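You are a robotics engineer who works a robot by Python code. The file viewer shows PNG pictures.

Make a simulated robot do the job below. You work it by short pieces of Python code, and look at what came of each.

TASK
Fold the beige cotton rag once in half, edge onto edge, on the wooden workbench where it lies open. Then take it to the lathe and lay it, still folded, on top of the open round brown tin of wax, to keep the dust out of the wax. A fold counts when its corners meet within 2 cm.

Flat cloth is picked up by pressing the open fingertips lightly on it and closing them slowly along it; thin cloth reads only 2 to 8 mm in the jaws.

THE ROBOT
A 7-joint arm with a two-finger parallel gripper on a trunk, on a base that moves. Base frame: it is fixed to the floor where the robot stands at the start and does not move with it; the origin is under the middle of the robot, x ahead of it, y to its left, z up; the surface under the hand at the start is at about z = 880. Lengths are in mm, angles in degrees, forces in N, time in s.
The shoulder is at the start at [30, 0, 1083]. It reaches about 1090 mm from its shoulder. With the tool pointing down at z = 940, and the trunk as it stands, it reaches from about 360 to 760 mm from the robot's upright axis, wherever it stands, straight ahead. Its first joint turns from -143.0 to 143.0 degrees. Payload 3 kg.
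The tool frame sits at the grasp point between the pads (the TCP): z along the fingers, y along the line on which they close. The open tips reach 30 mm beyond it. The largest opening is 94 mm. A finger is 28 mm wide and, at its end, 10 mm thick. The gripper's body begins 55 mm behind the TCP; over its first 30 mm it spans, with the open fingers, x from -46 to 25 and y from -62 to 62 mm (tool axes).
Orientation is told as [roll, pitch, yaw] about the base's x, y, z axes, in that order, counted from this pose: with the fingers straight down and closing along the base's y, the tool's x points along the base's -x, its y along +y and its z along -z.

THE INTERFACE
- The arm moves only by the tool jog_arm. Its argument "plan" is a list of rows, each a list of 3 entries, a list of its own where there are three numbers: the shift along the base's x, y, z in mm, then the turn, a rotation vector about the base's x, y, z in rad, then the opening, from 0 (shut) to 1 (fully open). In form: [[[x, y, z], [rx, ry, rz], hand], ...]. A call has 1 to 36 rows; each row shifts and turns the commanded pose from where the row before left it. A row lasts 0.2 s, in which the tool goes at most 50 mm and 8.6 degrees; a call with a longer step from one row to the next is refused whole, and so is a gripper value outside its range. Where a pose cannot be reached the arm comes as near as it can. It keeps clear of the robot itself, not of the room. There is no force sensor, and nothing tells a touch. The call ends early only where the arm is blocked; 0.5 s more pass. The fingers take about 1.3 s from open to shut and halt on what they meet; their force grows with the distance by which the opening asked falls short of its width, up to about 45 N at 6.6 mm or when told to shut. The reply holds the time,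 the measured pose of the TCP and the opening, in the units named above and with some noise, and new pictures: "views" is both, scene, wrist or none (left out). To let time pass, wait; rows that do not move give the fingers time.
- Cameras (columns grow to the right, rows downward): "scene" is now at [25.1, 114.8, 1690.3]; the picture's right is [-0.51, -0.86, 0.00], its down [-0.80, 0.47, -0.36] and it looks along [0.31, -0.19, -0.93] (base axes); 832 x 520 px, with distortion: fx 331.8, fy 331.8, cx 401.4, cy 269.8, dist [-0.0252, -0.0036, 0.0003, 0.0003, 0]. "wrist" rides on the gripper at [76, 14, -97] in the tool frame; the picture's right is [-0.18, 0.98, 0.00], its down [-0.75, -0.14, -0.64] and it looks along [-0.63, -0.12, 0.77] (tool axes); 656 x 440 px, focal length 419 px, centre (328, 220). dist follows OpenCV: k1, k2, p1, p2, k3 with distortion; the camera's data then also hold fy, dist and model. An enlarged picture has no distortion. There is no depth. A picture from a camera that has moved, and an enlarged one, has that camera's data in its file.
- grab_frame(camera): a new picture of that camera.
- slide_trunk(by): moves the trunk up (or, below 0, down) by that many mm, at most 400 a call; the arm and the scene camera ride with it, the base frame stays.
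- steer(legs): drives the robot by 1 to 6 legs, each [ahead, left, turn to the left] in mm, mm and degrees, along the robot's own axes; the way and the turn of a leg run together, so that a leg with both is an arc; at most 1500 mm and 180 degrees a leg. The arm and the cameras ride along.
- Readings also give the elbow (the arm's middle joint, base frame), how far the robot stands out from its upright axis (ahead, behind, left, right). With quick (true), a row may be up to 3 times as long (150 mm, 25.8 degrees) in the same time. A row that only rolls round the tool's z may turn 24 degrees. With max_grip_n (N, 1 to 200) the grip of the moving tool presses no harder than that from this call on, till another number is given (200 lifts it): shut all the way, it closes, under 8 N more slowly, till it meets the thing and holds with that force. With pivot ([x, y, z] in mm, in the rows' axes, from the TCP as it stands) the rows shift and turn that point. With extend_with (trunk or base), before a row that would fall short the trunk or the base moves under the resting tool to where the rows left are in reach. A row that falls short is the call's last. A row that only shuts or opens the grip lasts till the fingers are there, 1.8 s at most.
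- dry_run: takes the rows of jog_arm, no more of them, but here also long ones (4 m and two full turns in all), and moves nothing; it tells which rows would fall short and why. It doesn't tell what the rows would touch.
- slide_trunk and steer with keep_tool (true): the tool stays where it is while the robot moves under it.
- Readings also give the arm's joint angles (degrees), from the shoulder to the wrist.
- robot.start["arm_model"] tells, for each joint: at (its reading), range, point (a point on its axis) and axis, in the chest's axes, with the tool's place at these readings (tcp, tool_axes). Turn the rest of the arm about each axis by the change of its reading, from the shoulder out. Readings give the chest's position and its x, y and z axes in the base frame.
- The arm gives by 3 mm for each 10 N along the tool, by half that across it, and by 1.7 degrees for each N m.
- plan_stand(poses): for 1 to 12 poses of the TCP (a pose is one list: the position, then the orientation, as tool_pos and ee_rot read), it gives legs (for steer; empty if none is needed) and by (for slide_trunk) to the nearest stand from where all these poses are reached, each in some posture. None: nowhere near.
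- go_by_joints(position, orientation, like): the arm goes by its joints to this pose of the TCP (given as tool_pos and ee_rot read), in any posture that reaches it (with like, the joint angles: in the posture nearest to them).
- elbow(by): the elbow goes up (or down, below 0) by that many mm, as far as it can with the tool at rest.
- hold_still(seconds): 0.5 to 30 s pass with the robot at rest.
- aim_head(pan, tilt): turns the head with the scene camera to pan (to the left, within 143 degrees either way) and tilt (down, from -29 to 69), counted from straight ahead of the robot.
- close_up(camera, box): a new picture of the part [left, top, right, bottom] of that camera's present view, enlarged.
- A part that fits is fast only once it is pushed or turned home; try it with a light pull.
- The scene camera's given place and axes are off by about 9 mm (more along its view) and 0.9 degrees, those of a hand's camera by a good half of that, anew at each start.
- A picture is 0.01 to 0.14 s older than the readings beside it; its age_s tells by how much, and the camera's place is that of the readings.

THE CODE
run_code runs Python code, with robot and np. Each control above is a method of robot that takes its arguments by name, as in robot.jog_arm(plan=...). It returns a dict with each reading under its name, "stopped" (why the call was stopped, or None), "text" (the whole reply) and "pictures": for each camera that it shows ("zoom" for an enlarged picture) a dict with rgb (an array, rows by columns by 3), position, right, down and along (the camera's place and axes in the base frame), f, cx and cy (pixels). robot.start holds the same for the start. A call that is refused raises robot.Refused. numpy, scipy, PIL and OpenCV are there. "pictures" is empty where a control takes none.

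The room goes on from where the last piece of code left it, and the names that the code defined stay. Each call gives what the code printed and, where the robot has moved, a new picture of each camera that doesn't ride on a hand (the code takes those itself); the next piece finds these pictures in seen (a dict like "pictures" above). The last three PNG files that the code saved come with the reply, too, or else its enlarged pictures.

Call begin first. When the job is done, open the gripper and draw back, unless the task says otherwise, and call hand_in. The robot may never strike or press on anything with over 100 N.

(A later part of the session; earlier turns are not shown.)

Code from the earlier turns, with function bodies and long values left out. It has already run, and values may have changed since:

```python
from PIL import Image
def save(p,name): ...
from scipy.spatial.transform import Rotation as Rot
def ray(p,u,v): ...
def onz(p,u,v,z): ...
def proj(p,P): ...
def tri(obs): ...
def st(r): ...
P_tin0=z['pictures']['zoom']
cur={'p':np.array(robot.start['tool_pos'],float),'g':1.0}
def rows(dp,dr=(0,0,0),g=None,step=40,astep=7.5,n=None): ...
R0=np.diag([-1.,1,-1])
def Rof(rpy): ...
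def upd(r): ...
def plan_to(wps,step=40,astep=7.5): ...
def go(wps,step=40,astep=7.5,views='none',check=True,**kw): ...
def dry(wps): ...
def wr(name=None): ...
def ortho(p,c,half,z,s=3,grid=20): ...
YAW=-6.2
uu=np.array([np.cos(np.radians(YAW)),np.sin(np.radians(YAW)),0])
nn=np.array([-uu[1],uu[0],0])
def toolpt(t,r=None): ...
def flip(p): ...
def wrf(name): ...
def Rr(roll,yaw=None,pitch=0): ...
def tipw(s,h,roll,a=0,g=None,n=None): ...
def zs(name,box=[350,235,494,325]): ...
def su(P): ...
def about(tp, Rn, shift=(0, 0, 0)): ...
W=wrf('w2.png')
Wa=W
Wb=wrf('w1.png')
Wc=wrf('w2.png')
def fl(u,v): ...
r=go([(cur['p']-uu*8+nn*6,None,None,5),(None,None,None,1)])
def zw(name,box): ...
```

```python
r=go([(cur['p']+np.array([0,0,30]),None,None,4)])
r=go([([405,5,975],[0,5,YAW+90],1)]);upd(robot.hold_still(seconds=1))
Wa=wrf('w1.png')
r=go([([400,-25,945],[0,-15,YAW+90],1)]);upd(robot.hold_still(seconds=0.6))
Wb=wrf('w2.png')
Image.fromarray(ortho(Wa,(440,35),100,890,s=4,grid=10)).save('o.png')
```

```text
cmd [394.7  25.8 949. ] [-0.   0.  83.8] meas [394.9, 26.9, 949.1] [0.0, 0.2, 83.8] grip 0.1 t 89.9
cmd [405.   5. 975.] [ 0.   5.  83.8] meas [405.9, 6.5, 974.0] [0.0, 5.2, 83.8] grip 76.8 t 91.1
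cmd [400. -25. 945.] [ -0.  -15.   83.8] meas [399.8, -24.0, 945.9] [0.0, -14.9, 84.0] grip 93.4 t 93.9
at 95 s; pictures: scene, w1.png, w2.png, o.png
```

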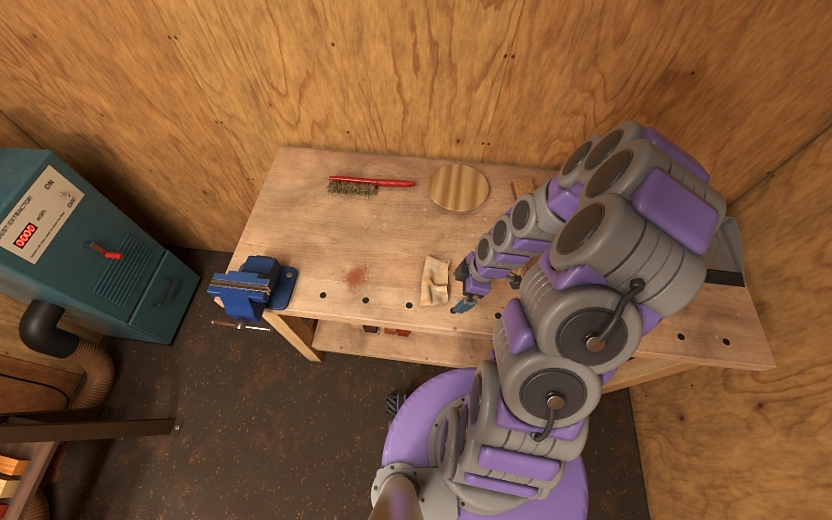

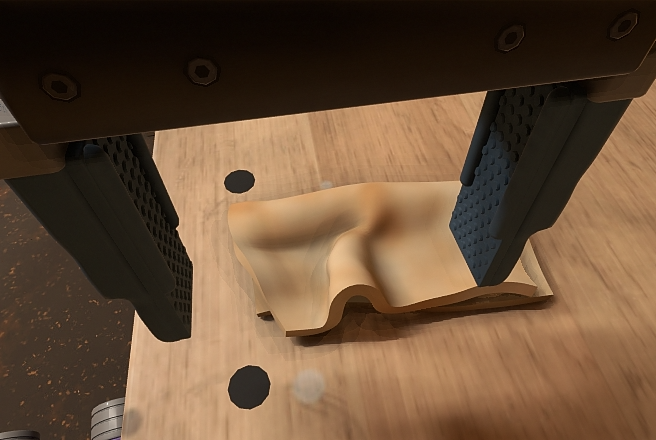

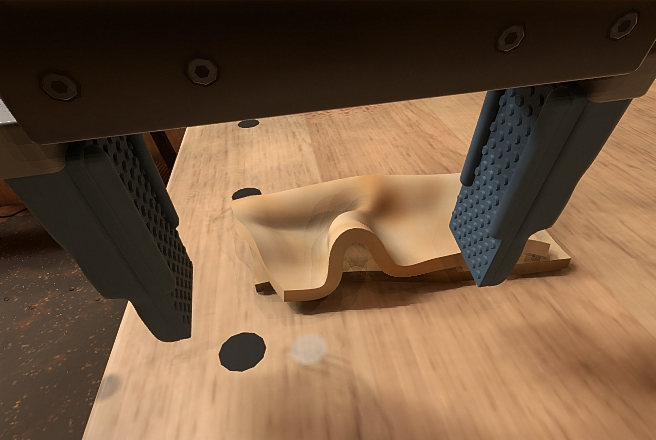

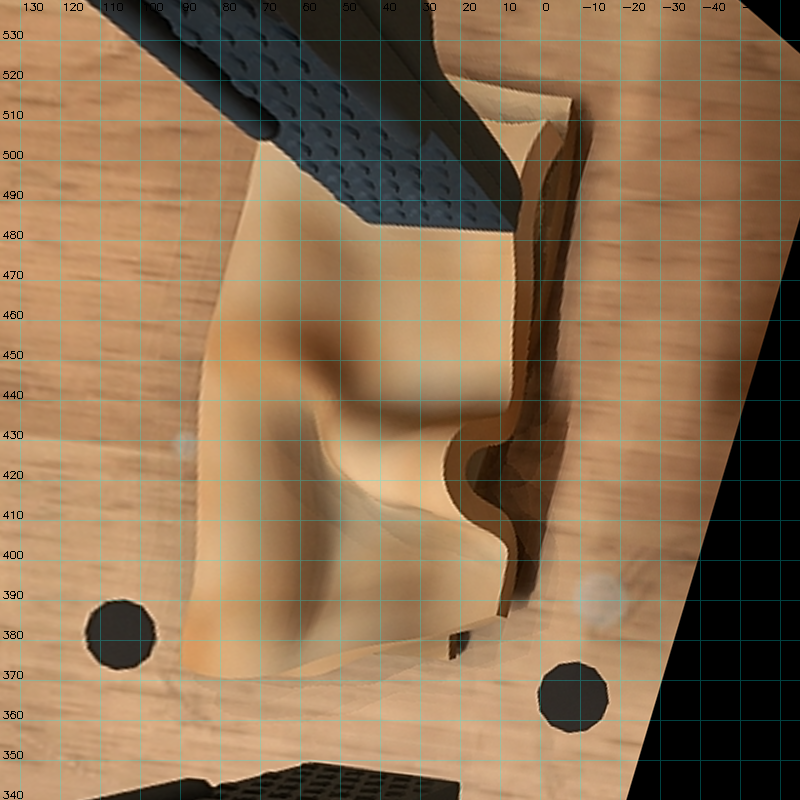

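```python
r=go([([397,-14,945],[0,0,YAW+90],0),(None,None,0,1)])
r=go([([397,-14,913.5],)],step=8)
r=go([([397,-8,913.5],None,None,3),(None,None,None,1)])
Wa=wrf('w1.png')
r=go([([391,0,913.5],None,None,5),(None,None,None,1)])
Wb=wrf('w2.png')
```

```text
cmd [397. -14. 945.] [-0.   0.  83.8] meas [396.0, -10.6, 946.0] [-0.2, 0.4, 83.9] grip 0.0 t 96.4
cmd [397.  -14.  913.5] [-0.   0.  83.8] meas [398.4, -14.4, 911.6] [-0.1, 0.4, 83.9] grip 0.0 t 98.1
cmd [397.   -8.  913.5] [-0.   0.  83.8] meas [397.0, -8.2, 913.2] [-0.2, 0.4, 83.9] grip 0.0 t 99.0
cmd [391.   -0.  913.5] [-0.   0.  83.8] meas [392.6, 0.9, 914.1] [-0.2, 0.4, 83.9] grip 0.0 t 100.3
at 100 s; pictures: scene, w1.png, w2.png
```

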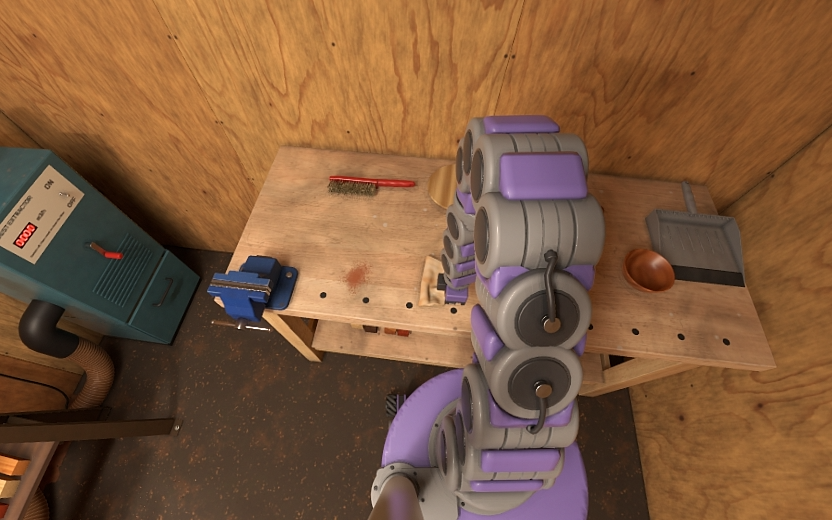

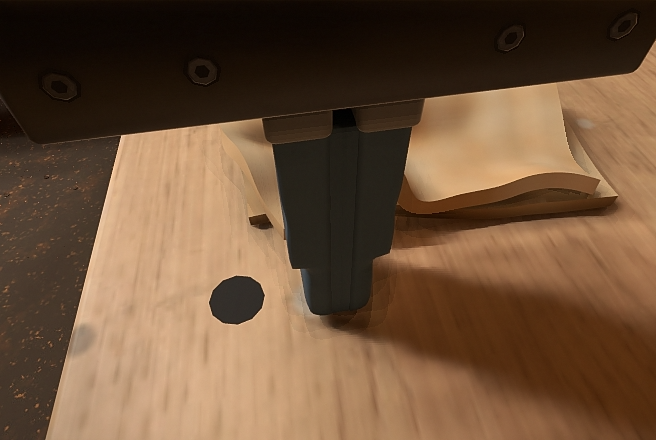

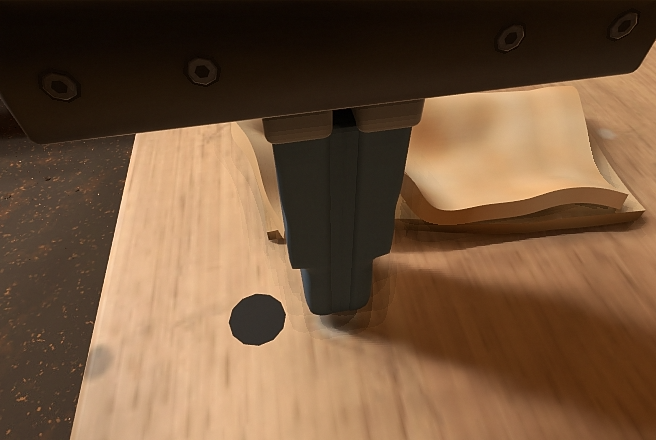

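```python
print(onz(Wa,*fl(250,217),886),onz(Wb,*fl(267,232),886))
print(onz(Wa,*fl(617,197),887),onz(Wb,*fl(644,211),887))
r=go([([385,7,913.5],None,None,5),(None,None,None,1)])
Wc=wrf('w1.png')
print(onz(Wc,*fl(280,250),886))
r=go([([385,-5,915],None,None,3),([400,-10,965],[0,0,YAW+90],1)]);upd(robot.hold_still(seconds=1))
Wa=wrf('w2.png')
Image.fromarray(ortho(Wa,(440,35),100,888,s=4,grid=10)).save('o.png')
```

```text
[376.7  24.5 886. ] [375.5  24.  886. ]
[518.9  -7.6 887. ] [518.2  -8.3 887. ]
cmd [385.    7.  913.5] [-0.   0.  83.8] meas [384.1, 6.4, 911.6] [-0.2, 0.3, 83.8] grip 0.0 t 101.9
[372.7  20.7 886. ]
cmd [400. -10. 965.] [-0.   0.  83.8] meas [399.7, -9.8, 964.2] [0.0, 0.2, 84.0] grip 72.2 t 103.4
at 104 s; pictures: scene, w1.png, w2.png, o.png
```

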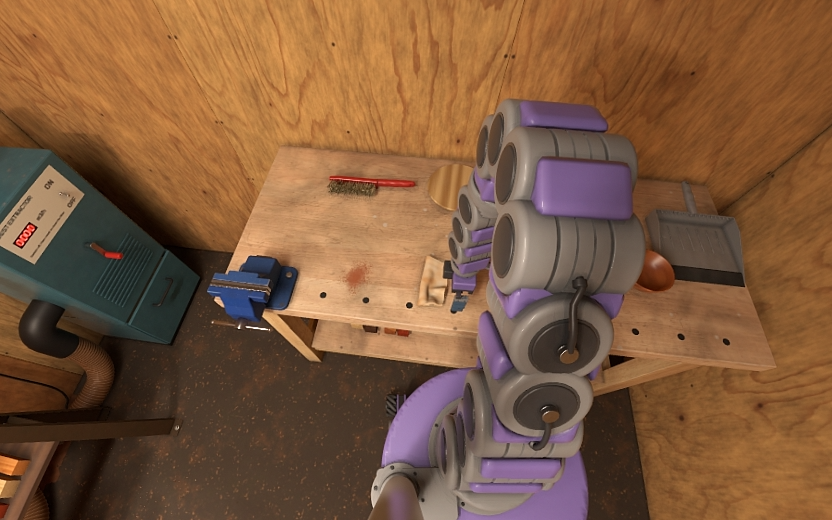

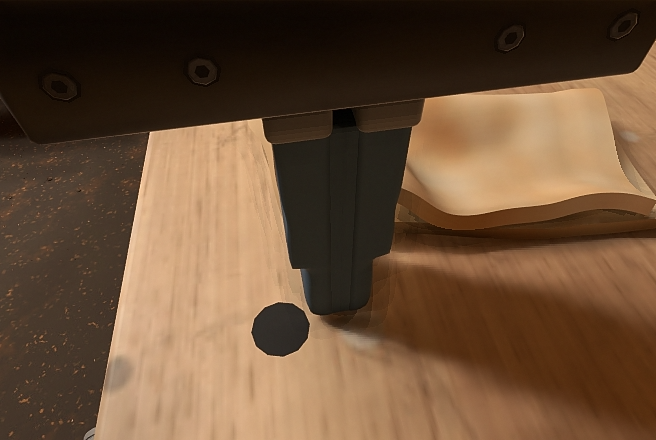

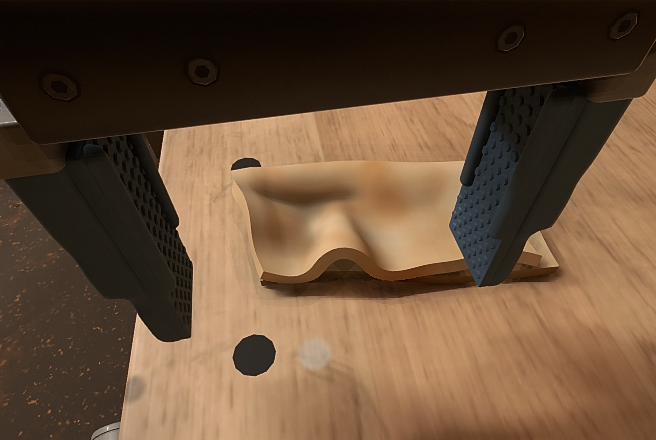

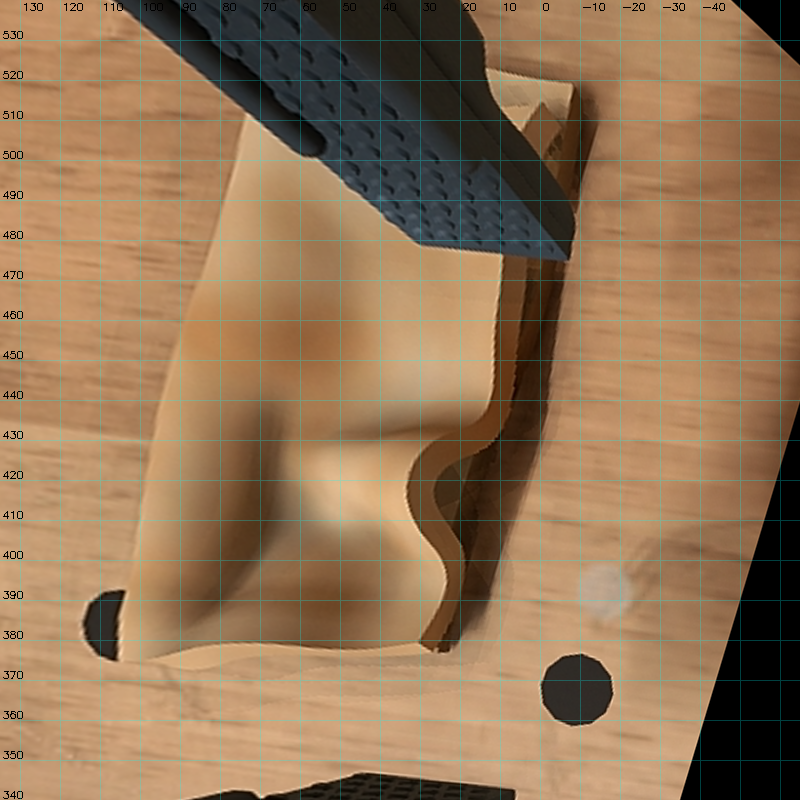

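```python
print('edge',onz(Wa,*fl(163,130),880),onz(Wa,*fl(121,439),880))
r=go([([410,40,1010],[0,0,40]),([420,45,1010],[0,12,YAW])]);upd(robot.hold_still(seconds=2))
Wb=wrf('w1.png')
Image.fromarray(ortho(Wb,(450,45),100,890,s=4,grid=10)).save('o.png')
r=robot.aim_head(pan=140,tilt=55);Sb1=r['pictures']['scene'];save(Sb1,'s1.png')
r=robot.aim_head(pan=-140,tilt=55);Sb2=r['pictures']['scene']
```

```text
edge [336.4 166.8 880. ] [311.4 -24.4 880. ]
cmd [ 420.   45. 1010.] [-0.  12.  -6.2] meas [422.5, 45.0, 1009.9] [0.0, 12.1, -6.2] grip 93.6 t 107.4
at 116 s; pictures: scene, w1.png, o.png, s1.png
```

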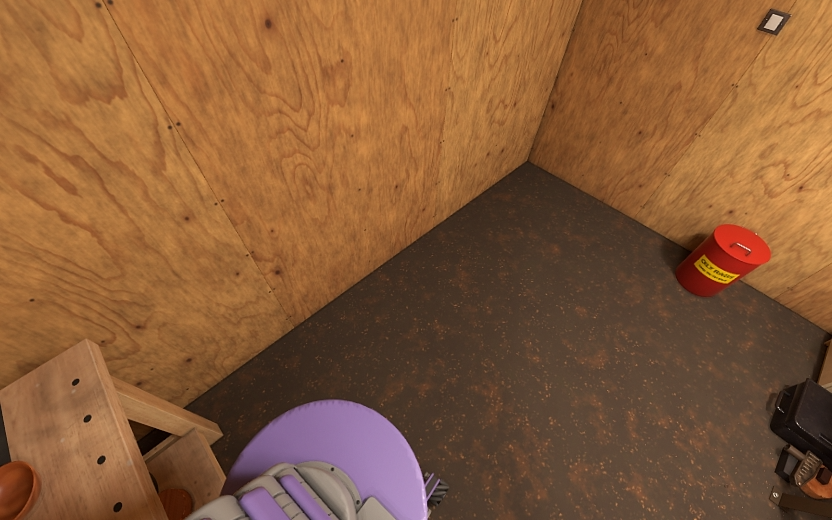

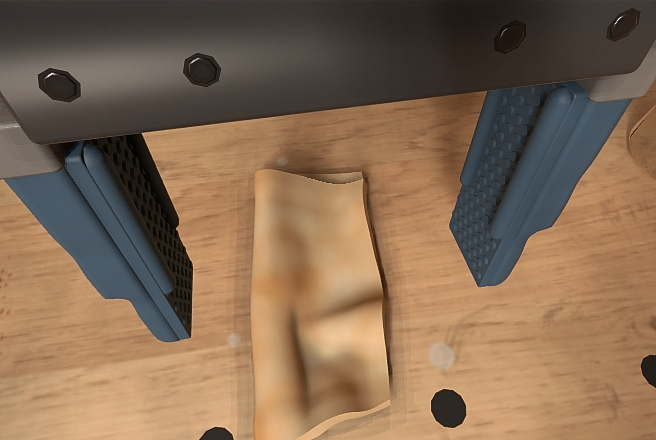

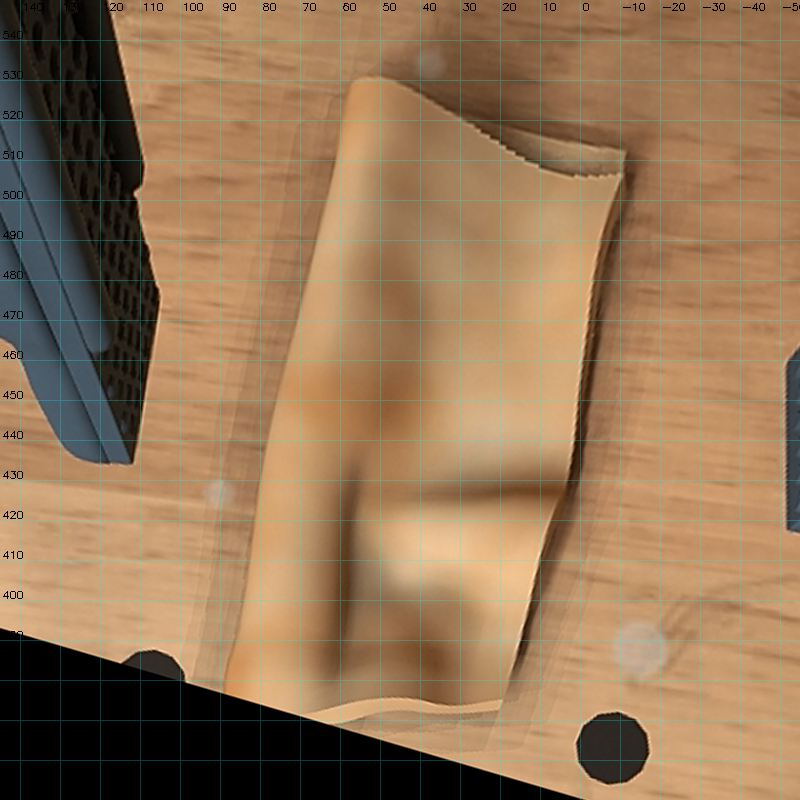

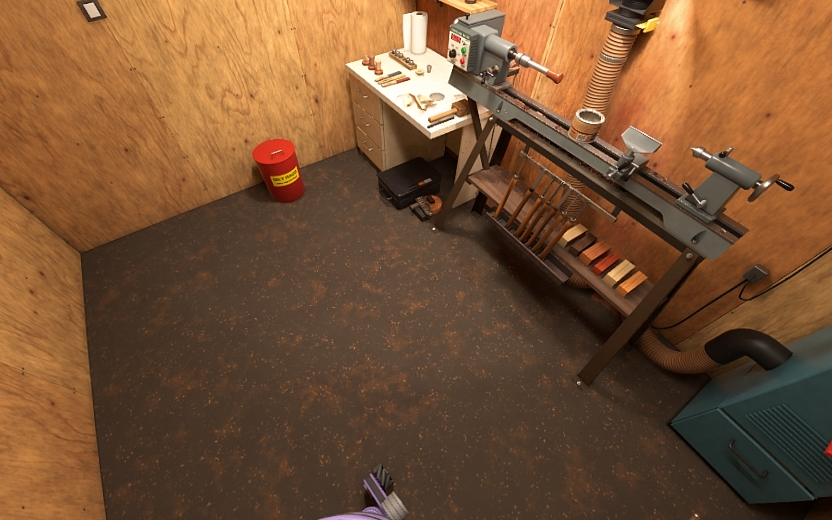

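```python
r=go([([420,45,1080],[0,0,YAW])])
r=robot.aim_head(pan=90,tilt=38)
r=robot.steer(legs=[[-300,0,0]]);st(r)
def resync(r):
    upd(r);cur['p']=cur['meas'].copy();cur['R']=Rof(cur['mrot'])
resync(robot.hold_still(seconds=0.5))
S2=robot.grab_frame(camera='scene')['pictures']['scene']
X0=onz(P_tin0,345,232,1000);print(X0)
c=proj(S2,X0)[0];print(c)
Z2=zs('z1.png',[int(c[0]-80),int(c[1]-50),int(c[0]+80),int(c[1]+50)])
```

```text
cmd [ 420.   45. 1080.] [ 0.   0.  -6.2] meas [419.8, 47.3, 1077.9] [0.0, -0.2, -6.0] grip 93.6 t 117.2
{'stopped': None, 'time_s': 122.9, 'tool_pos': [120.8, 48.8, 1077.5], 'ee_rot': [-0.1, 0.0, -5.5], 'grip_width': 93.6, 'joint angles': [-3.6, 7.0, -8.6, 31.4, 28.3, 11.9, -7.6], 'elbow': [3.9, 74.1, 1509.3], 'robot x, y, heading': [-302.0, -1.3, 0.6], 'trunk travel left (down, up)': [-178.0, 212.0]}
[-548.1 1555.  1000. ]
[354.8 218.2]
at 123 s; pictures: scene, z1.png
```

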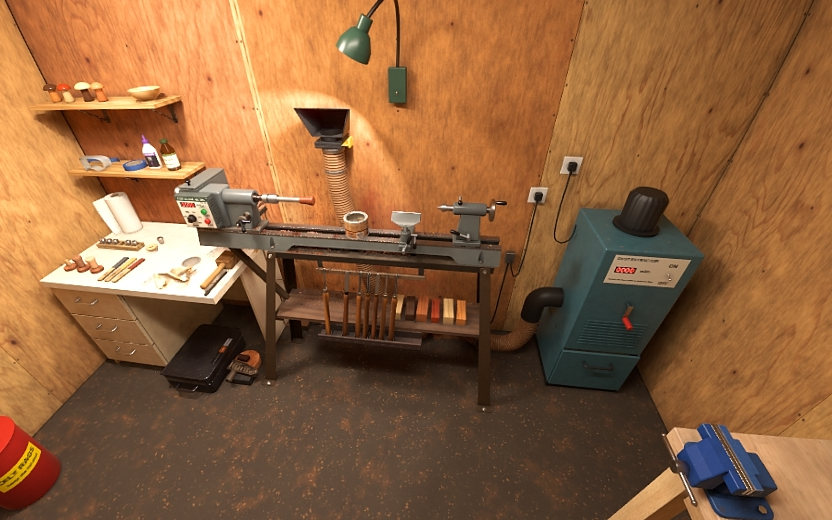

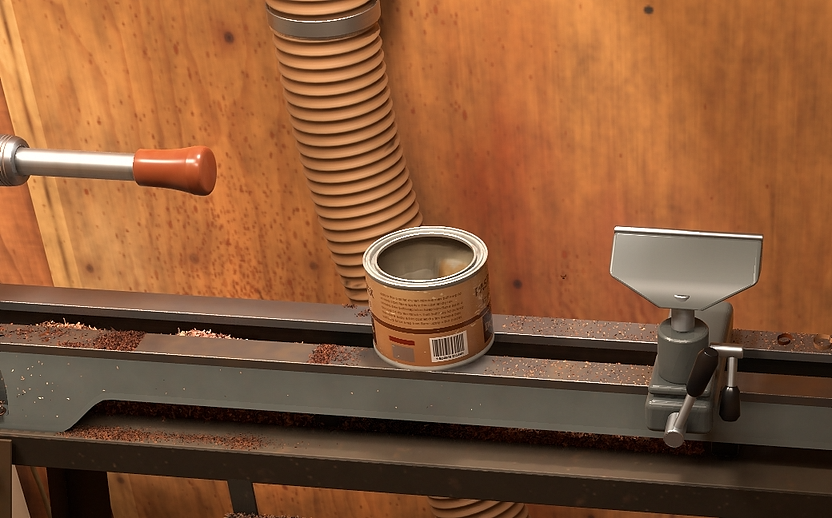

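```python
tin,res=tri([(P_tin0,345,231),(Z2,425.5,257)]);print('tin',tin,res)
for nm,a,b in [('work tip',(128,146),(214,171)),('rest L top',(508,202),(615,227)),('rest R top',(654,210),(762,235)),('handle',(570,413),(674,438))]:
    print(nm,*tri([(P_tin0,*a),(Z2,*b)]))
l,rr=onz(Z2,362.5,259,tin[2]),onz(Z2,488.5,255,tin[2]);print('outer',np.linalg.norm(l-rr))
l,rr=onz(Z2,376,259,tin[2]),onz(Z2,476,256,tin[2]);print('inner',np.linalg.norm(l-rr))
print(dry([([450,42,1000],[0,0,77]),([450,42,918],),([345,55,918],)]))
print(dry([([450,42,1000],[0,0,77]),([270,60,1000],[-60,0,80]),([270,60,900],),([310,60,895],)]))
print(dry([([450,42,1000],[0,0,-103]),([270,60,1000],[60,0,-100]),([270,60,900],),([310,60,895],)]))
r=robot.aim_head(pan=-5,tilt=50)
```

```text
tin [-542.4 1542.  1009.8] [1.5 1.5]
work tip [-722.7 1576.8 1072.8] [2.2 2.2]
rest L top [-375.  1463.2 1080.2] [2.2 2.2]
rest R top [-257.4 1453.7 1078.2] [2.3 2.3]
handle [-327.3 1360.7  946.4] [1.5 1.5]
outer 108.66480379496998
inner 86.21761719554351
every row is in reach
every row is in reach
every row is in reach
at 126 s; pictures: scene
```

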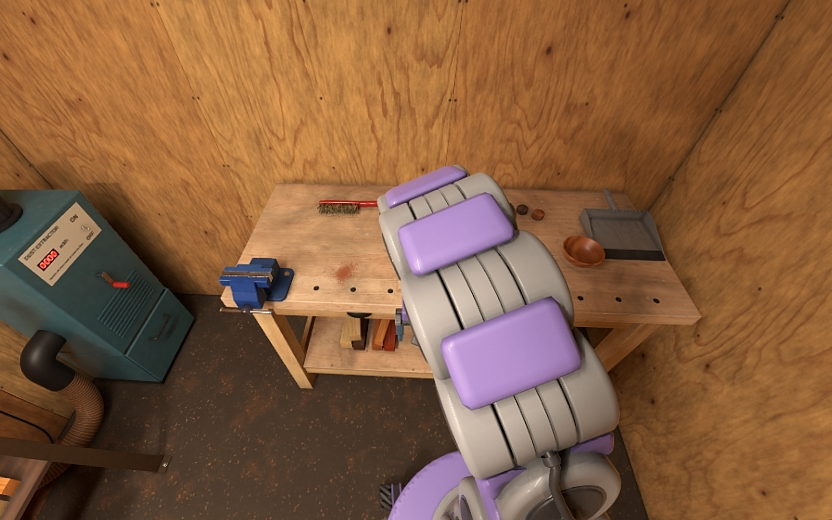

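```python
r=go([([360,50,1050],[0,8,YAW])]);upd(robot.hold_still(seconds=1));st(cur['r'])
Wa=wrf('w1.png')
Image.fromarray(ortho(Wa,(420,45),130,885,s=3,grid=10)).save('o.png')
```

```text
cmd [ 360.   50. 1050.] [ 0.   8.  -6.2] meas [360.0, 47.9, 1052.4] [0.1, 7.9, -6.2] grip 93.6 t 127.5
{'stopped': None, 'time_s': 128.5, 'tool_pos': [361.0, 48.7, 1052.8], 'ee_rot': [0.1, 7.8, -6.1], 'grip_width': 93.6, 'joint angles': [14.6, 21.8, -12.8, 8.7, 12.4, 28.3, 13.0], 'elbow': [184.5, 14.7, 1383.4], 'robot x, y, heading': [-303.1, -1.2, 0.5], 'trunk travel left (down, up)': [-178.0, 212.0]}
at 129 s; pictures: scene, w1.png, o.png
```

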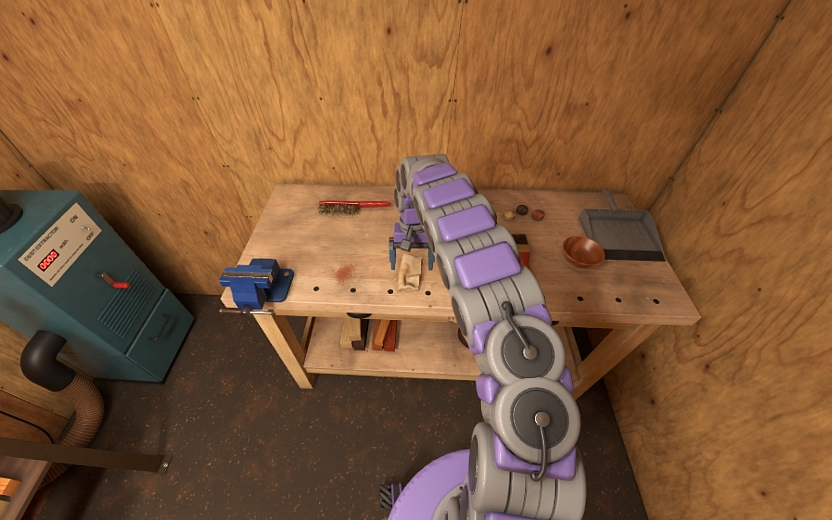

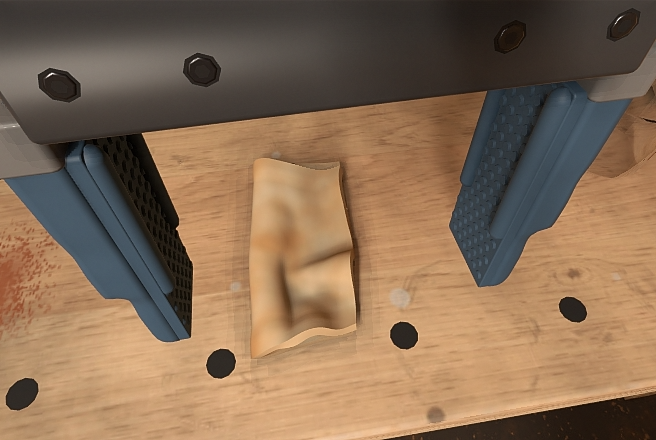

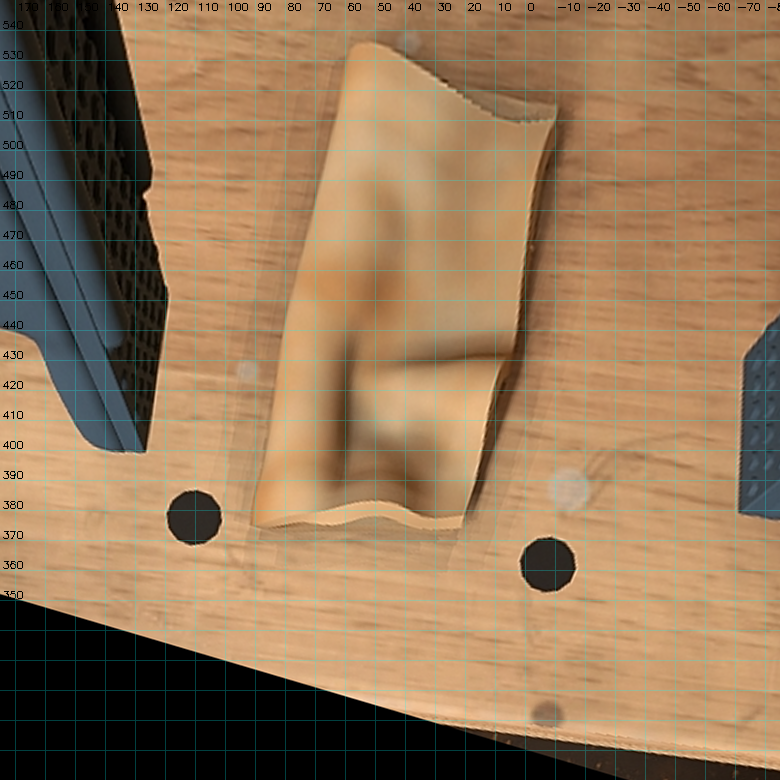

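```python
E1,E2=onz(Wa,*fl(382,438),880),onz(Wa,*fl(655,392),880);print(E1,E2)
r=go([([453,37,990],[0,0,77],0),([453,37,940],)])
r=go([([453,37,924],)],step=6)
for zc in [920,918,916.5]:
    r=go([([453,37,zc],),(None,None,None,2)])
Wd=wrf('w1.png')
```

```text
[309.3  26.6 880. ] [ 284.4 -148.8  880. ]
cmd [453.  37. 940.] [ 0.  0. 77.] meas [454.4, 36.3, 941.4] [0.2, 0.1, 76.9] grip 0.1 t 132.5
cmd [453.  37. 924.] [ 0.  0. 77.] meas [453.1, 35.6, 925.2] [0.1, 0.1, 76.9] grip 0.1 t 133.6
cmd [453.  37. 920.] [ 0.  0. 77.] meas [452.4, 34.8, 921.4] [0.1, 0.1, 76.9] grip 0.1 t 134.2
cmd [453.  37. 918.] [ 0.  0. 77.] meas [453.1, 35.5, 919.1] [0.1, 0.1, 76.9] grip 0.1 t 135.1
cmd [453.   37.  916.5] [ 0.  0. 77.] meas [451.6, 34.5, 917.7] [0.1, 0.1, 76.9] grip 0.1 t 135.7
at 136 s; pictures: scene, w1.png
```

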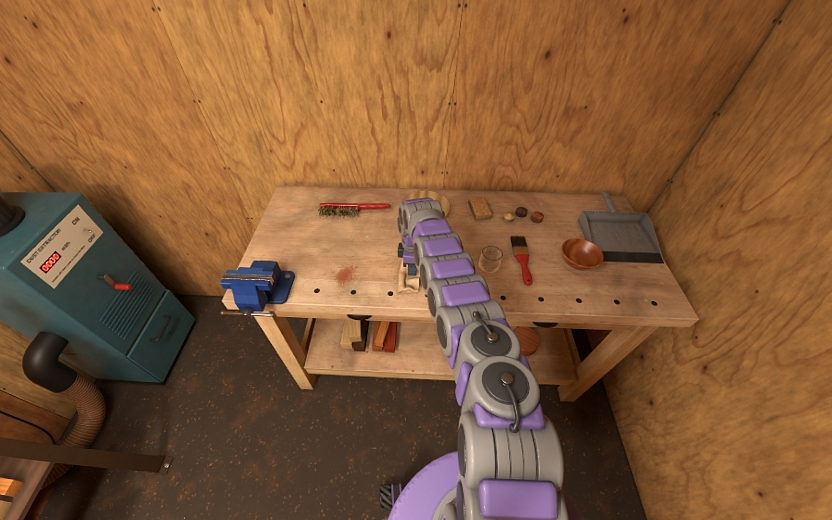

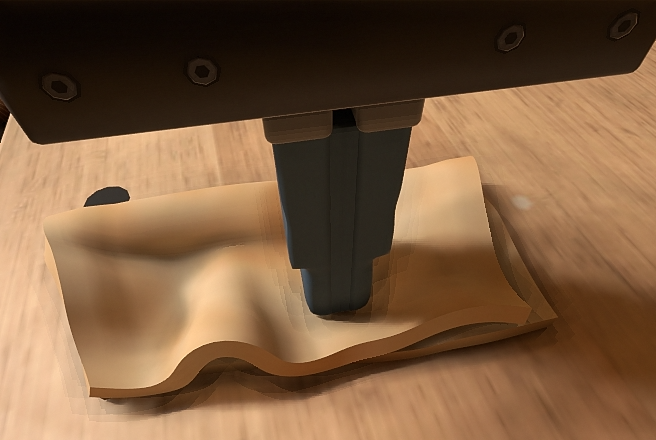

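```python
r=go([([453,37,915.5],),(None,None,None,1)])
r=go([([423,37,915.5],),(None,None,None,1)],step=4)
Wd=wrf('w1.png')
```

```text
cmd [453.   37.  915.5] [ 0.  0. 77.] meas [451.8, 34.5, 917.4] [0.1, 0.1, 76.9] grip 0.1 t 136.2
cmd [423.   37.  915.5] [ 0.  0. 77.] meas [420.8, 35.1, 917.8] [0.0, 0.1, 76.9] grip 0.1 t 138.2
at 138 s; pictures: scene, w1.png
```

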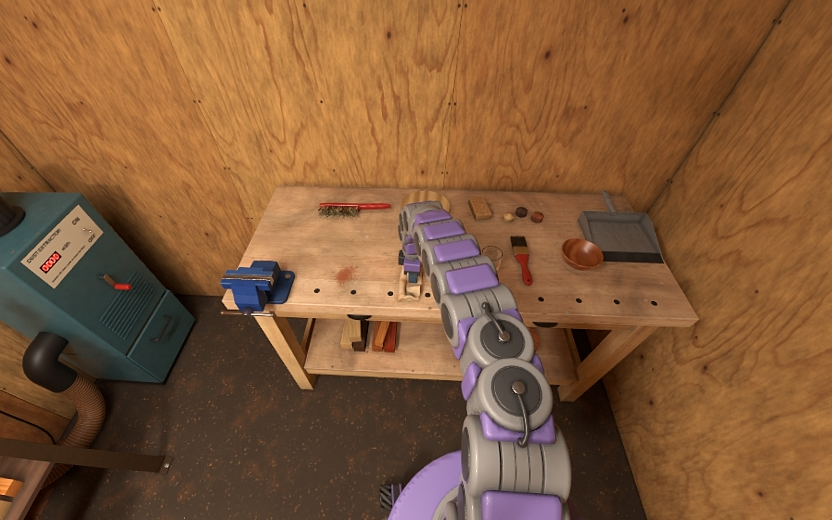

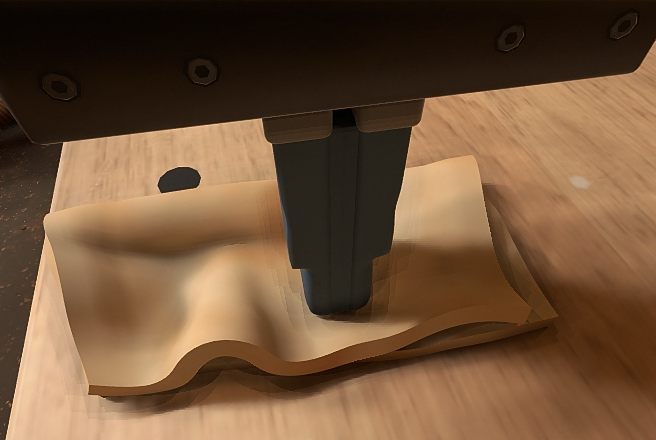

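```python
r=go([([366,37,915.5],),(None,None,None,1)],step=4)
Wd=wrf('w1.png')
r=go([([366,37,945],)],step=6)
r=go([([300,20,975],[0,0,77],1)]);upd(robot.hold_still(seconds=1))
Wa=wrf('w2.png')
Zb=zs('z1.png',[350,255,478,335])
```

```text
cmd [366.   37.  915.5] [ 0.  0. 77.] meas [364.7, 35.6, 918.0] [0.0, 0.1, 76.9] grip 0.1 t 141.5
cmd [366.  37. 945.] [ 0.  0. 77.] meas [364.0, 34.2, 944.4] [0.1, 0.0, 76.9] grip 0.1 t 143.2
cmd [300.  20. 975.] [ 0.  0. 77.] meas [298.3, 17.8, 976.6] [0.0, 0.0, 76.9] grip 94.3 t 145.1
at 146 s; pictures: scene, w1.png, w2.png, z1.png
```

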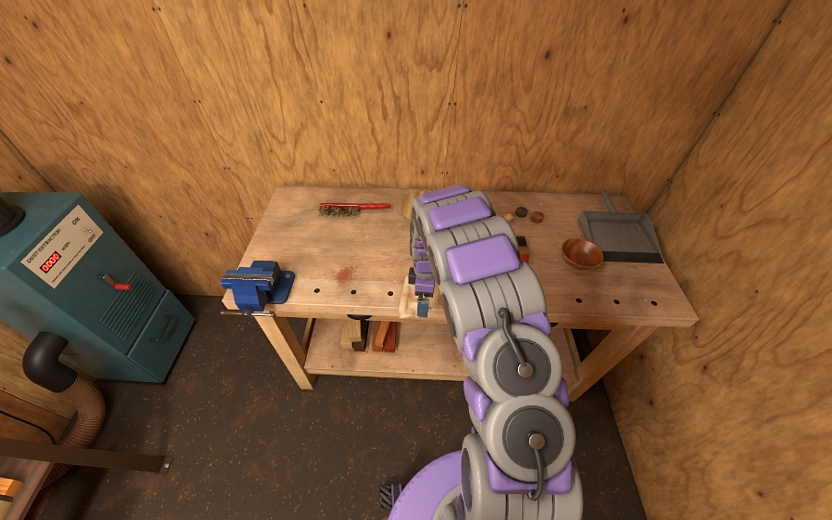

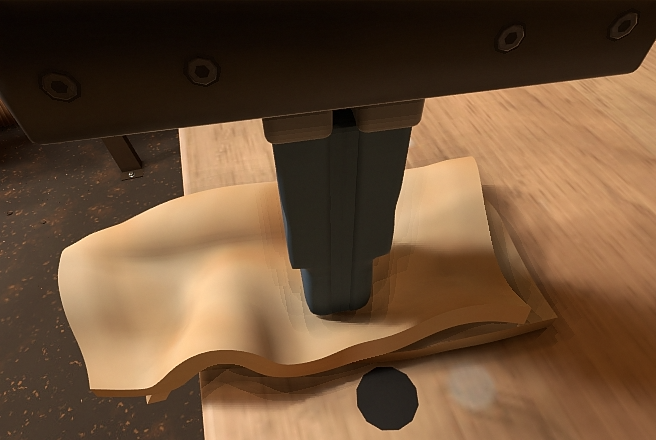

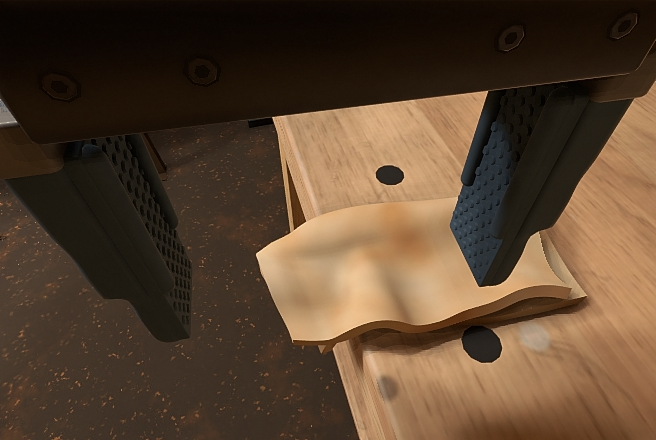

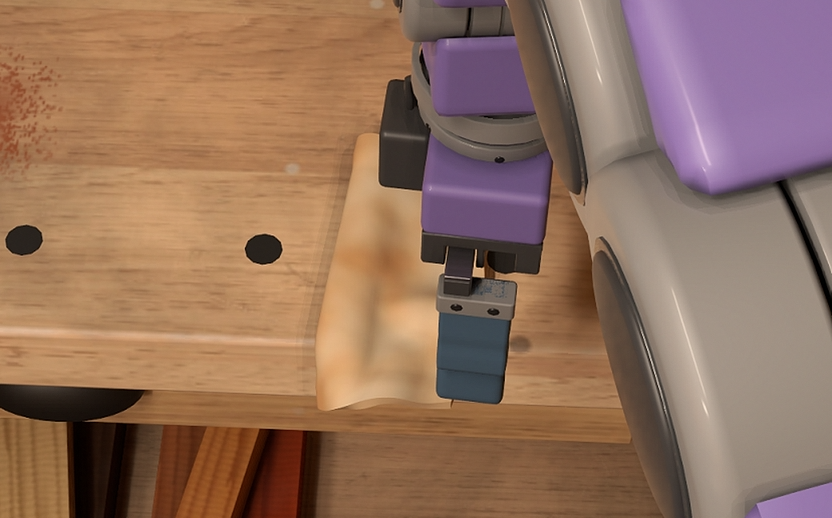

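```python
print('edge',onz(Wa,*fl(276,118),880),onz(Wa,*fl(385,439),880),onz(Wd,*fl(179,130),880),onz(Wd,*fl(205,439),880))
RG=[-62,0,78]
print(dry([([230,70,975],RG),([235,72,900],),([280,62,895],)]))
r=go([([230,70,975],RG),([240,72,900],)],step=25);upd(robot.hold_still(seconds=0.6));st(cur['r'])
Wb=wrf('w1.png')
Zb=zs('z1.png',[350,265,478,345])
```

```text
edge [336.7 202.1 880. ] [306.  -24.9 880. ] [334.1 150.3 880. ] [313.5   4.3 880. ]
every row is in reach
cmd [240.  72. 900.] [-62.   0.  78.] meas [235.8, 66.2, 975.6] [-58.3, 0.0, 77.7] grip 94.3 t 148.4
{'stopped': None, 'time_s': 149.1, 'tool_pos': [235.5, 66.5, 975.3], 'ee_rot': [-58.2, 0.1, 77.7], 'grip_width': 94.3, 'joint angles': [-23.1, 18.3, -5.5, 36.4, 34.8, -23.5, -69.5], 'elbow': [55.1, 173.1, 1321.6], 'robot x, y, heading': [-303.1, -1.2, 0.5], 'trunk travel left (down, up)': [-199.0, 191.0]}
at 149 s; pictures: scene, w1.png, z1.png
```

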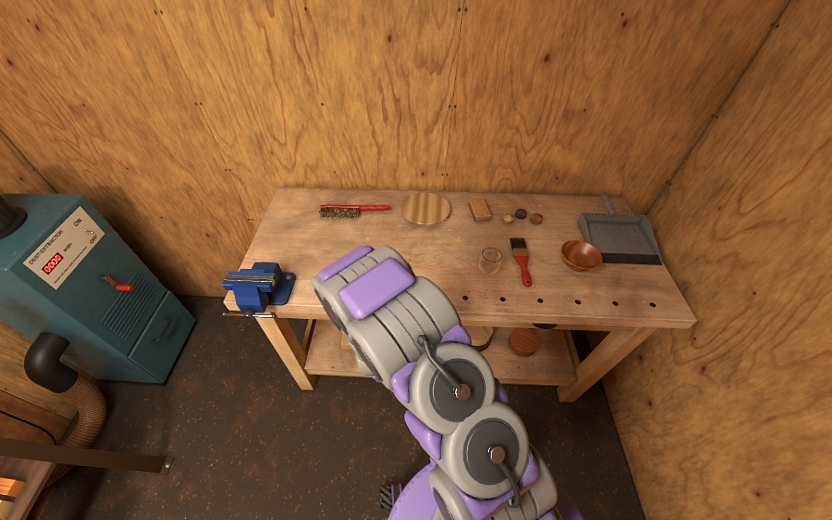

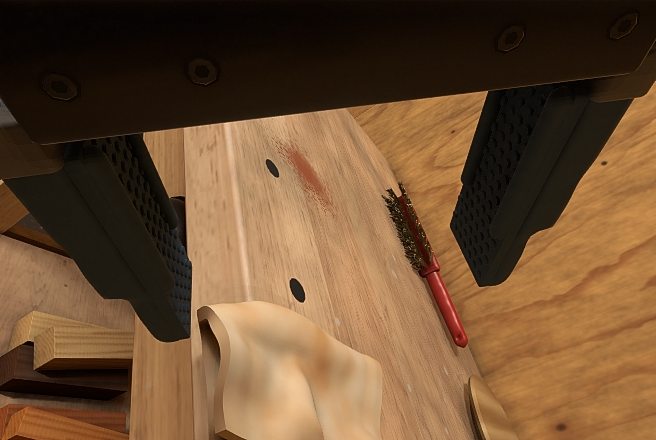

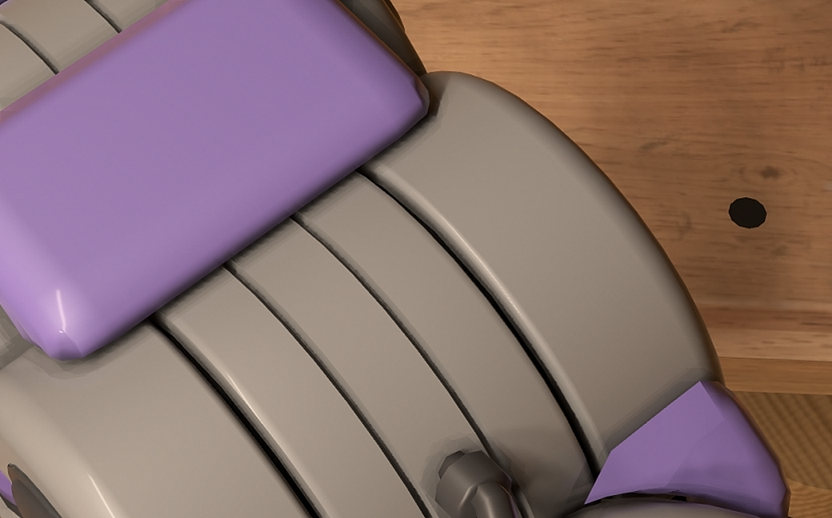

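```python
print(r['text'])
_go=go
def go(wps,**kw):
    r=_go(wps,**kw)
    e=np.linalg.norm(cur['meas']-cur['p']);a=np.degrees(Rot.from_matrix(Rof(cur['mrot'])@cur['R'].T).magnitude())
    if e>9 or a>2.5 or 'short' in r['text']:
        print('OFF',e,a,r['text']);resync(robot.hold_still(seconds=0.5));raise RuntimeError('short')
    return r
resync(robot.hold_still(seconds=0.5))
r=robot.steer(legs=[[-120,0,0]]);st(r)
resync(robot.hold_still(seconds=0.5))
pl,_,_,_=plan_to([([230,70,975],RG),([235,72,900],),([285,62,890],),([285,62,1050],[-45,0,78])],step=25)
print(robot.dry_run(plan=pl)['text'])
```

```text
time_s: 148.4
tool_pos: [235.8, 66.2, 975.6]
ee_rot: [-58.3, 0.0, 77.7]
grip_width: 94.3
joint angles: [-23.0, 18.3, -5.6, 36.5, 34.8, -23.6, -69.5]
elbow: [56.0, 171.2, 1320.5]
out of reach, approached as far as the arm can: row 9 (row 9: joint 4 at its end (1 is at the shoulder); short by 6.0 mm and 4.0 degrees)
joints allow a turn about the tool's z of: [240.0, -120.0]
trunk travel left (down, up): [-183.0, 207.0]
robot x, y, heading: [-303.1, -1.2, 0.5]
stands out: [593.0, 276.0, 249.0, 236.0]
chest position: [-297.0, 1.6, 1192.1]
chest axes: [[1.0, 0.0085, -0.0023], [-0.0085, 1.0, -0.0019], [0.0022, 0.0019, 1.0]]
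head pan, tilt: [-5.0, 50.1]
{'stopped': None, 'time_s': 151.2, 'tool_pos': [116.0, 64.7, 975.8], 'ee_rot': [-58.2, 0.1, 77.7], 'grip_width': 94.3, 'joint angles': [-23.1, 18.3, -5.6, 36.4, 34.8, -23.5, -69.5], 'elbow': [-64.3, 174.6, 1318.0], 'robot x, y, heading': [-420.0, -1.3, 0.3], 'trunk travel left (down, up)': [-199.0, 191.0]}
every row is in reach
at 152 s; pictures: scene
```

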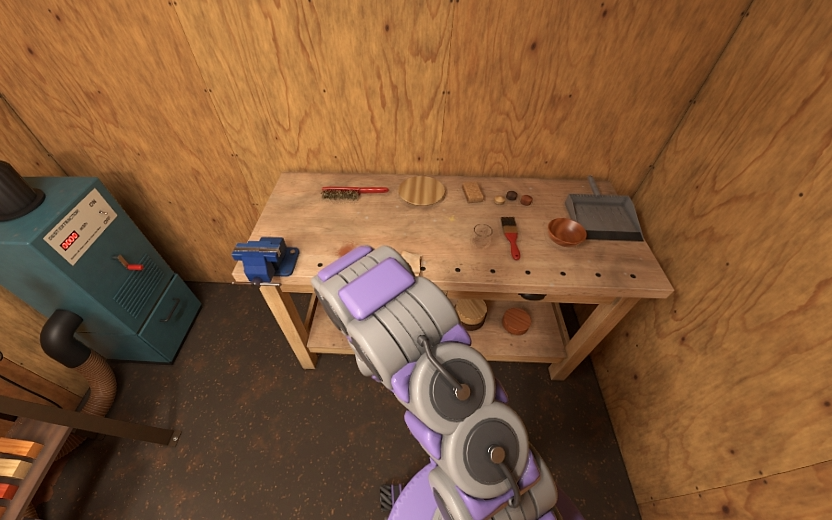

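```python
r=go([([230,60,960],RG)],step=25);upd(robot.hold_still(seconds=0.6))
Wa=wrf('w1.png')
r=go([([240,70,890],)],step=15);upd(robot.hold_still(seconds=0.6));st(cur['r'])
Wb=wrf('w2.png')
print(toolpt((0,47,30)),toolpt((0,-47,30)))
```

```text
cmd [230.  60. 960.] [-62.  -0.  78.] meas [231.4, 60.5, 959.8] [-61.8, 0.1, 78.2] grip 94.3 t 153.3
cmd [240.  70. 890.] [-62.  -0.  78.] meas [240.0, 72.7, 890.5] [-61.8, 0.0, 78.1] grip 94.3 t 155.5
{'stopped': None, 'time_s': 156.1, 'tool_pos': [240.1, 72.7, 890.7], 'ee_rot': [-61.8, 0.0, 78.1], 'grip_width': 94.3, 'joint angles': [-8.5, 25.1, -11.5, 26.9, 39.3, -20.4, -82.1], 'elbow': [5.8, 143.3, 1226.4], 'robot x, y, heading': [-419.8, -1.3, 0.3], 'trunk travel left (down, up)': [-199.0, 191.0]}
[244.2  71.8 835.1] [287.7  62.7 917.9]
at 156 s; pictures: scene, w1.png, w2.png
```

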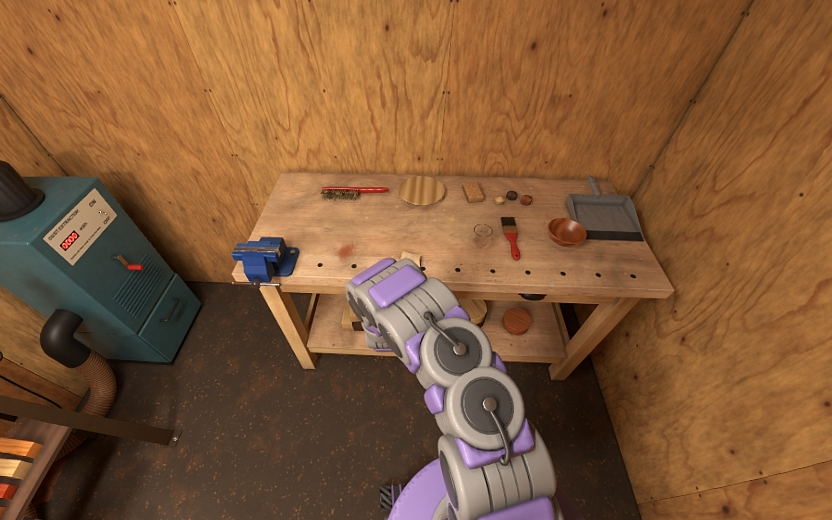

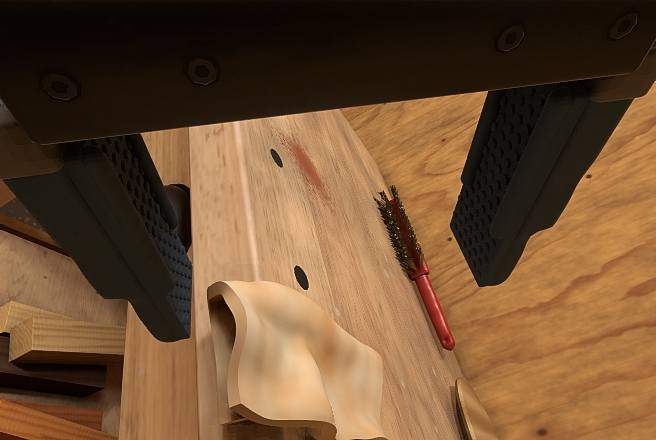

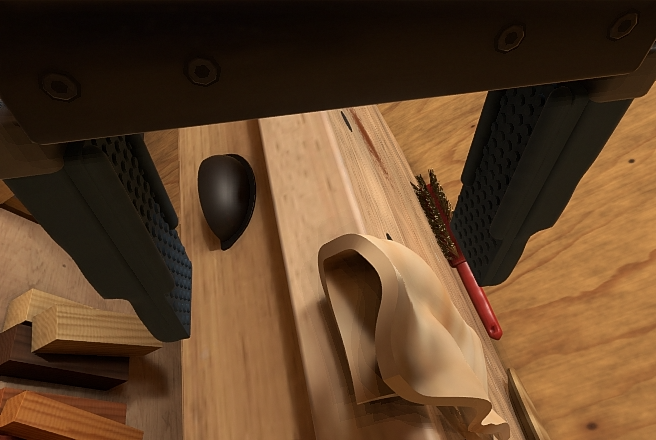

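```python
print('D',*tri([(Wa,*fl(230,405)),(Wb,*fl(388,384))]))
print('fold',*tri([(Wa,*fl(208,288)),(Wb,*fl(319,252))]))
def plane(p,a,b):
    o,d1=ray(p,*fl(*a));_,d2=ray(p,*fl(*b));n=np.cross(d1,d2);n/=np.linalg.norm(n);return n,n@o
def line_at_y(pls,y):
    A=np.array([[n[0],n[2]] for n,c in pls]);b=np.array([c-n[1]*y for n,c in pls]);return np.linalg.lstsq(A,b,rcond=None)[0]
top=[plane(Wa,(237,123),(257,280)),plane(Wb,(323,113),(362,232))]
low=[plane(Wa,(189,128),(199,439)),plane(Wb,(259,120),(316,439))]
for y in (40,60,80,150):print(y,line_at_y(top,y),line_at_y(low,y))
def ony(p,u,v,y):
    o,d=ray(p,u,v); return o+d*(y-o[1])/d[1]
print('C',ony(Wb,*fl(357,403),26),'lowmid',ony(Wb,*fl(335,320),60))
```

```text
D [279.6  30.5 881.4] [1.2 1.2]
fold [302.1  95.5 863.4] [1. 1.]
40 [315.6 880.6] [319.7 831.9]
60 [318.9 880.5] [322.3 832.2]
80 [322.1 880.5] [324.9 832.4]
150 [333.5 880.2] [334.1 833.2]
C [266.5  26.  873.6] lowmid [294.   60.  864.4]
at 156 s; pictures: none, as the robot has not moved
```

```python
print('C',*tri([(Wd,*fl(147,403)),(Wb,*fl(357,403))]))
def lowp(L,roll,w,n=None,yaw=78):
    R=Rof([roll,0,yaw]);P=np.array(L,float)-R@R0@np.array([0,w/2,30.])
    return (P,R,w/94) if n is None else (P,R,w/94,n)
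wp=[lowp((275,66,832),-75,80),lowp((311,59,842),-75,80),lowp((313,59,856),-75,80),lowp((308,60,880),-75,80),lowp((308,60,880),-75,8)]
print(robot.dry_run(plan=plan_to(wp,step=15)[0])['text'])
r=go(wp[:1],step=15,astep=4)
r=go(wp[1:2],step=6);upd(robot.hold_still(seconds=0.5));st(cur['r'])
print(toolpt((0,40,30)))
Wa=wrf('w1.png')
```

```text
C [295.1  28.4 862.9] [0.3 0.3]
every row is in reach
cmd [256.8  69.9 878.4] [-75.   0.  78.] meas [258.8, 70.9, 878.3] [-75.0, -0.1, 78.2] grip 80.1 t 158.0
cmd [292.8  62.9 888.4] [-75.   0.  78.] meas [293.8, 63.3, 888.1] [-75.0, -0.1, 78.1] grip 80.1 t 159.9
{'stopped': None, 'time_s': 160.4, 'tool_pos': [293.8, 63.5, 888.1], 'ee_rot': [-75.0, -0.1, 78.2], 'grip_width': 80.1, 'joint angles': [-5.4, 28.5, -10.1, 23.4, 37.7, -24.6, -88.9], 'elbow': [24.6, 122.1, 1174.3], 'robot x, y, heading': [-419.8, -1.3, 0.3], 'trunk travel left (down, up)': [-199.0, 191.0]}
[312.   59.8 841.7]
at 160 s; pictures: scene, w1.png
```

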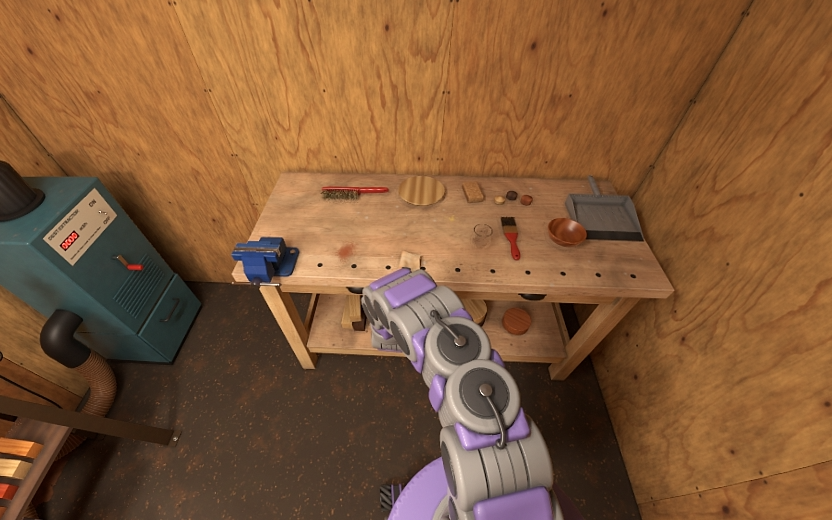

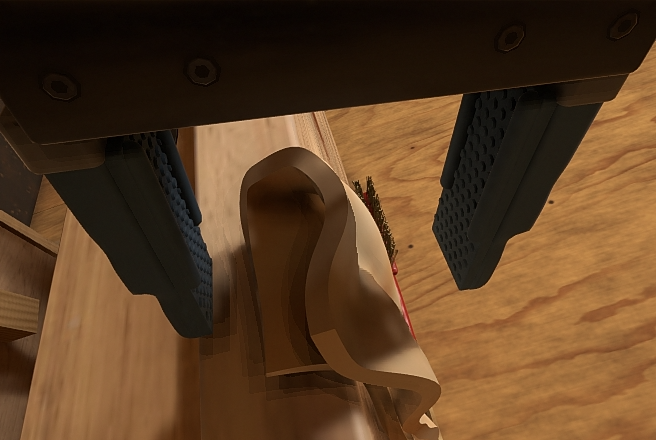

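```python
r=go([lowp((312,59,855),-75,80),lowp((309,59.5,868),-75,80),lowp((306,60,879),-75,80),(None,None,None,1)],step=4)
print(toolpt((0,40,30)))
Wa=wrf('w1.png')
r=go([lowp((306,60,879),-75,26,6),(None,None,None,1)])
print(toolpt((0,13,30)))
Wb=wrf('w2.png')
```

```text
cmd [287.8  63.9 925.4] [-75.   0.  78.] meas [288.6, 63.6, 925.4] [-75.0, -0.1, 78.2] grip 80.1 t 163.2
[306.8  59.9 879. ]
cmd [280.9  65.3 899.3] [-75.   0.  78.] meas [281.3, 65.6, 900.0] [-75.0, -0.1, 78.1] grip 25.7 t 164.8
[306.4  60.4 879.7]
at 165 s; pictures: scene, w1.png, w2.png
```

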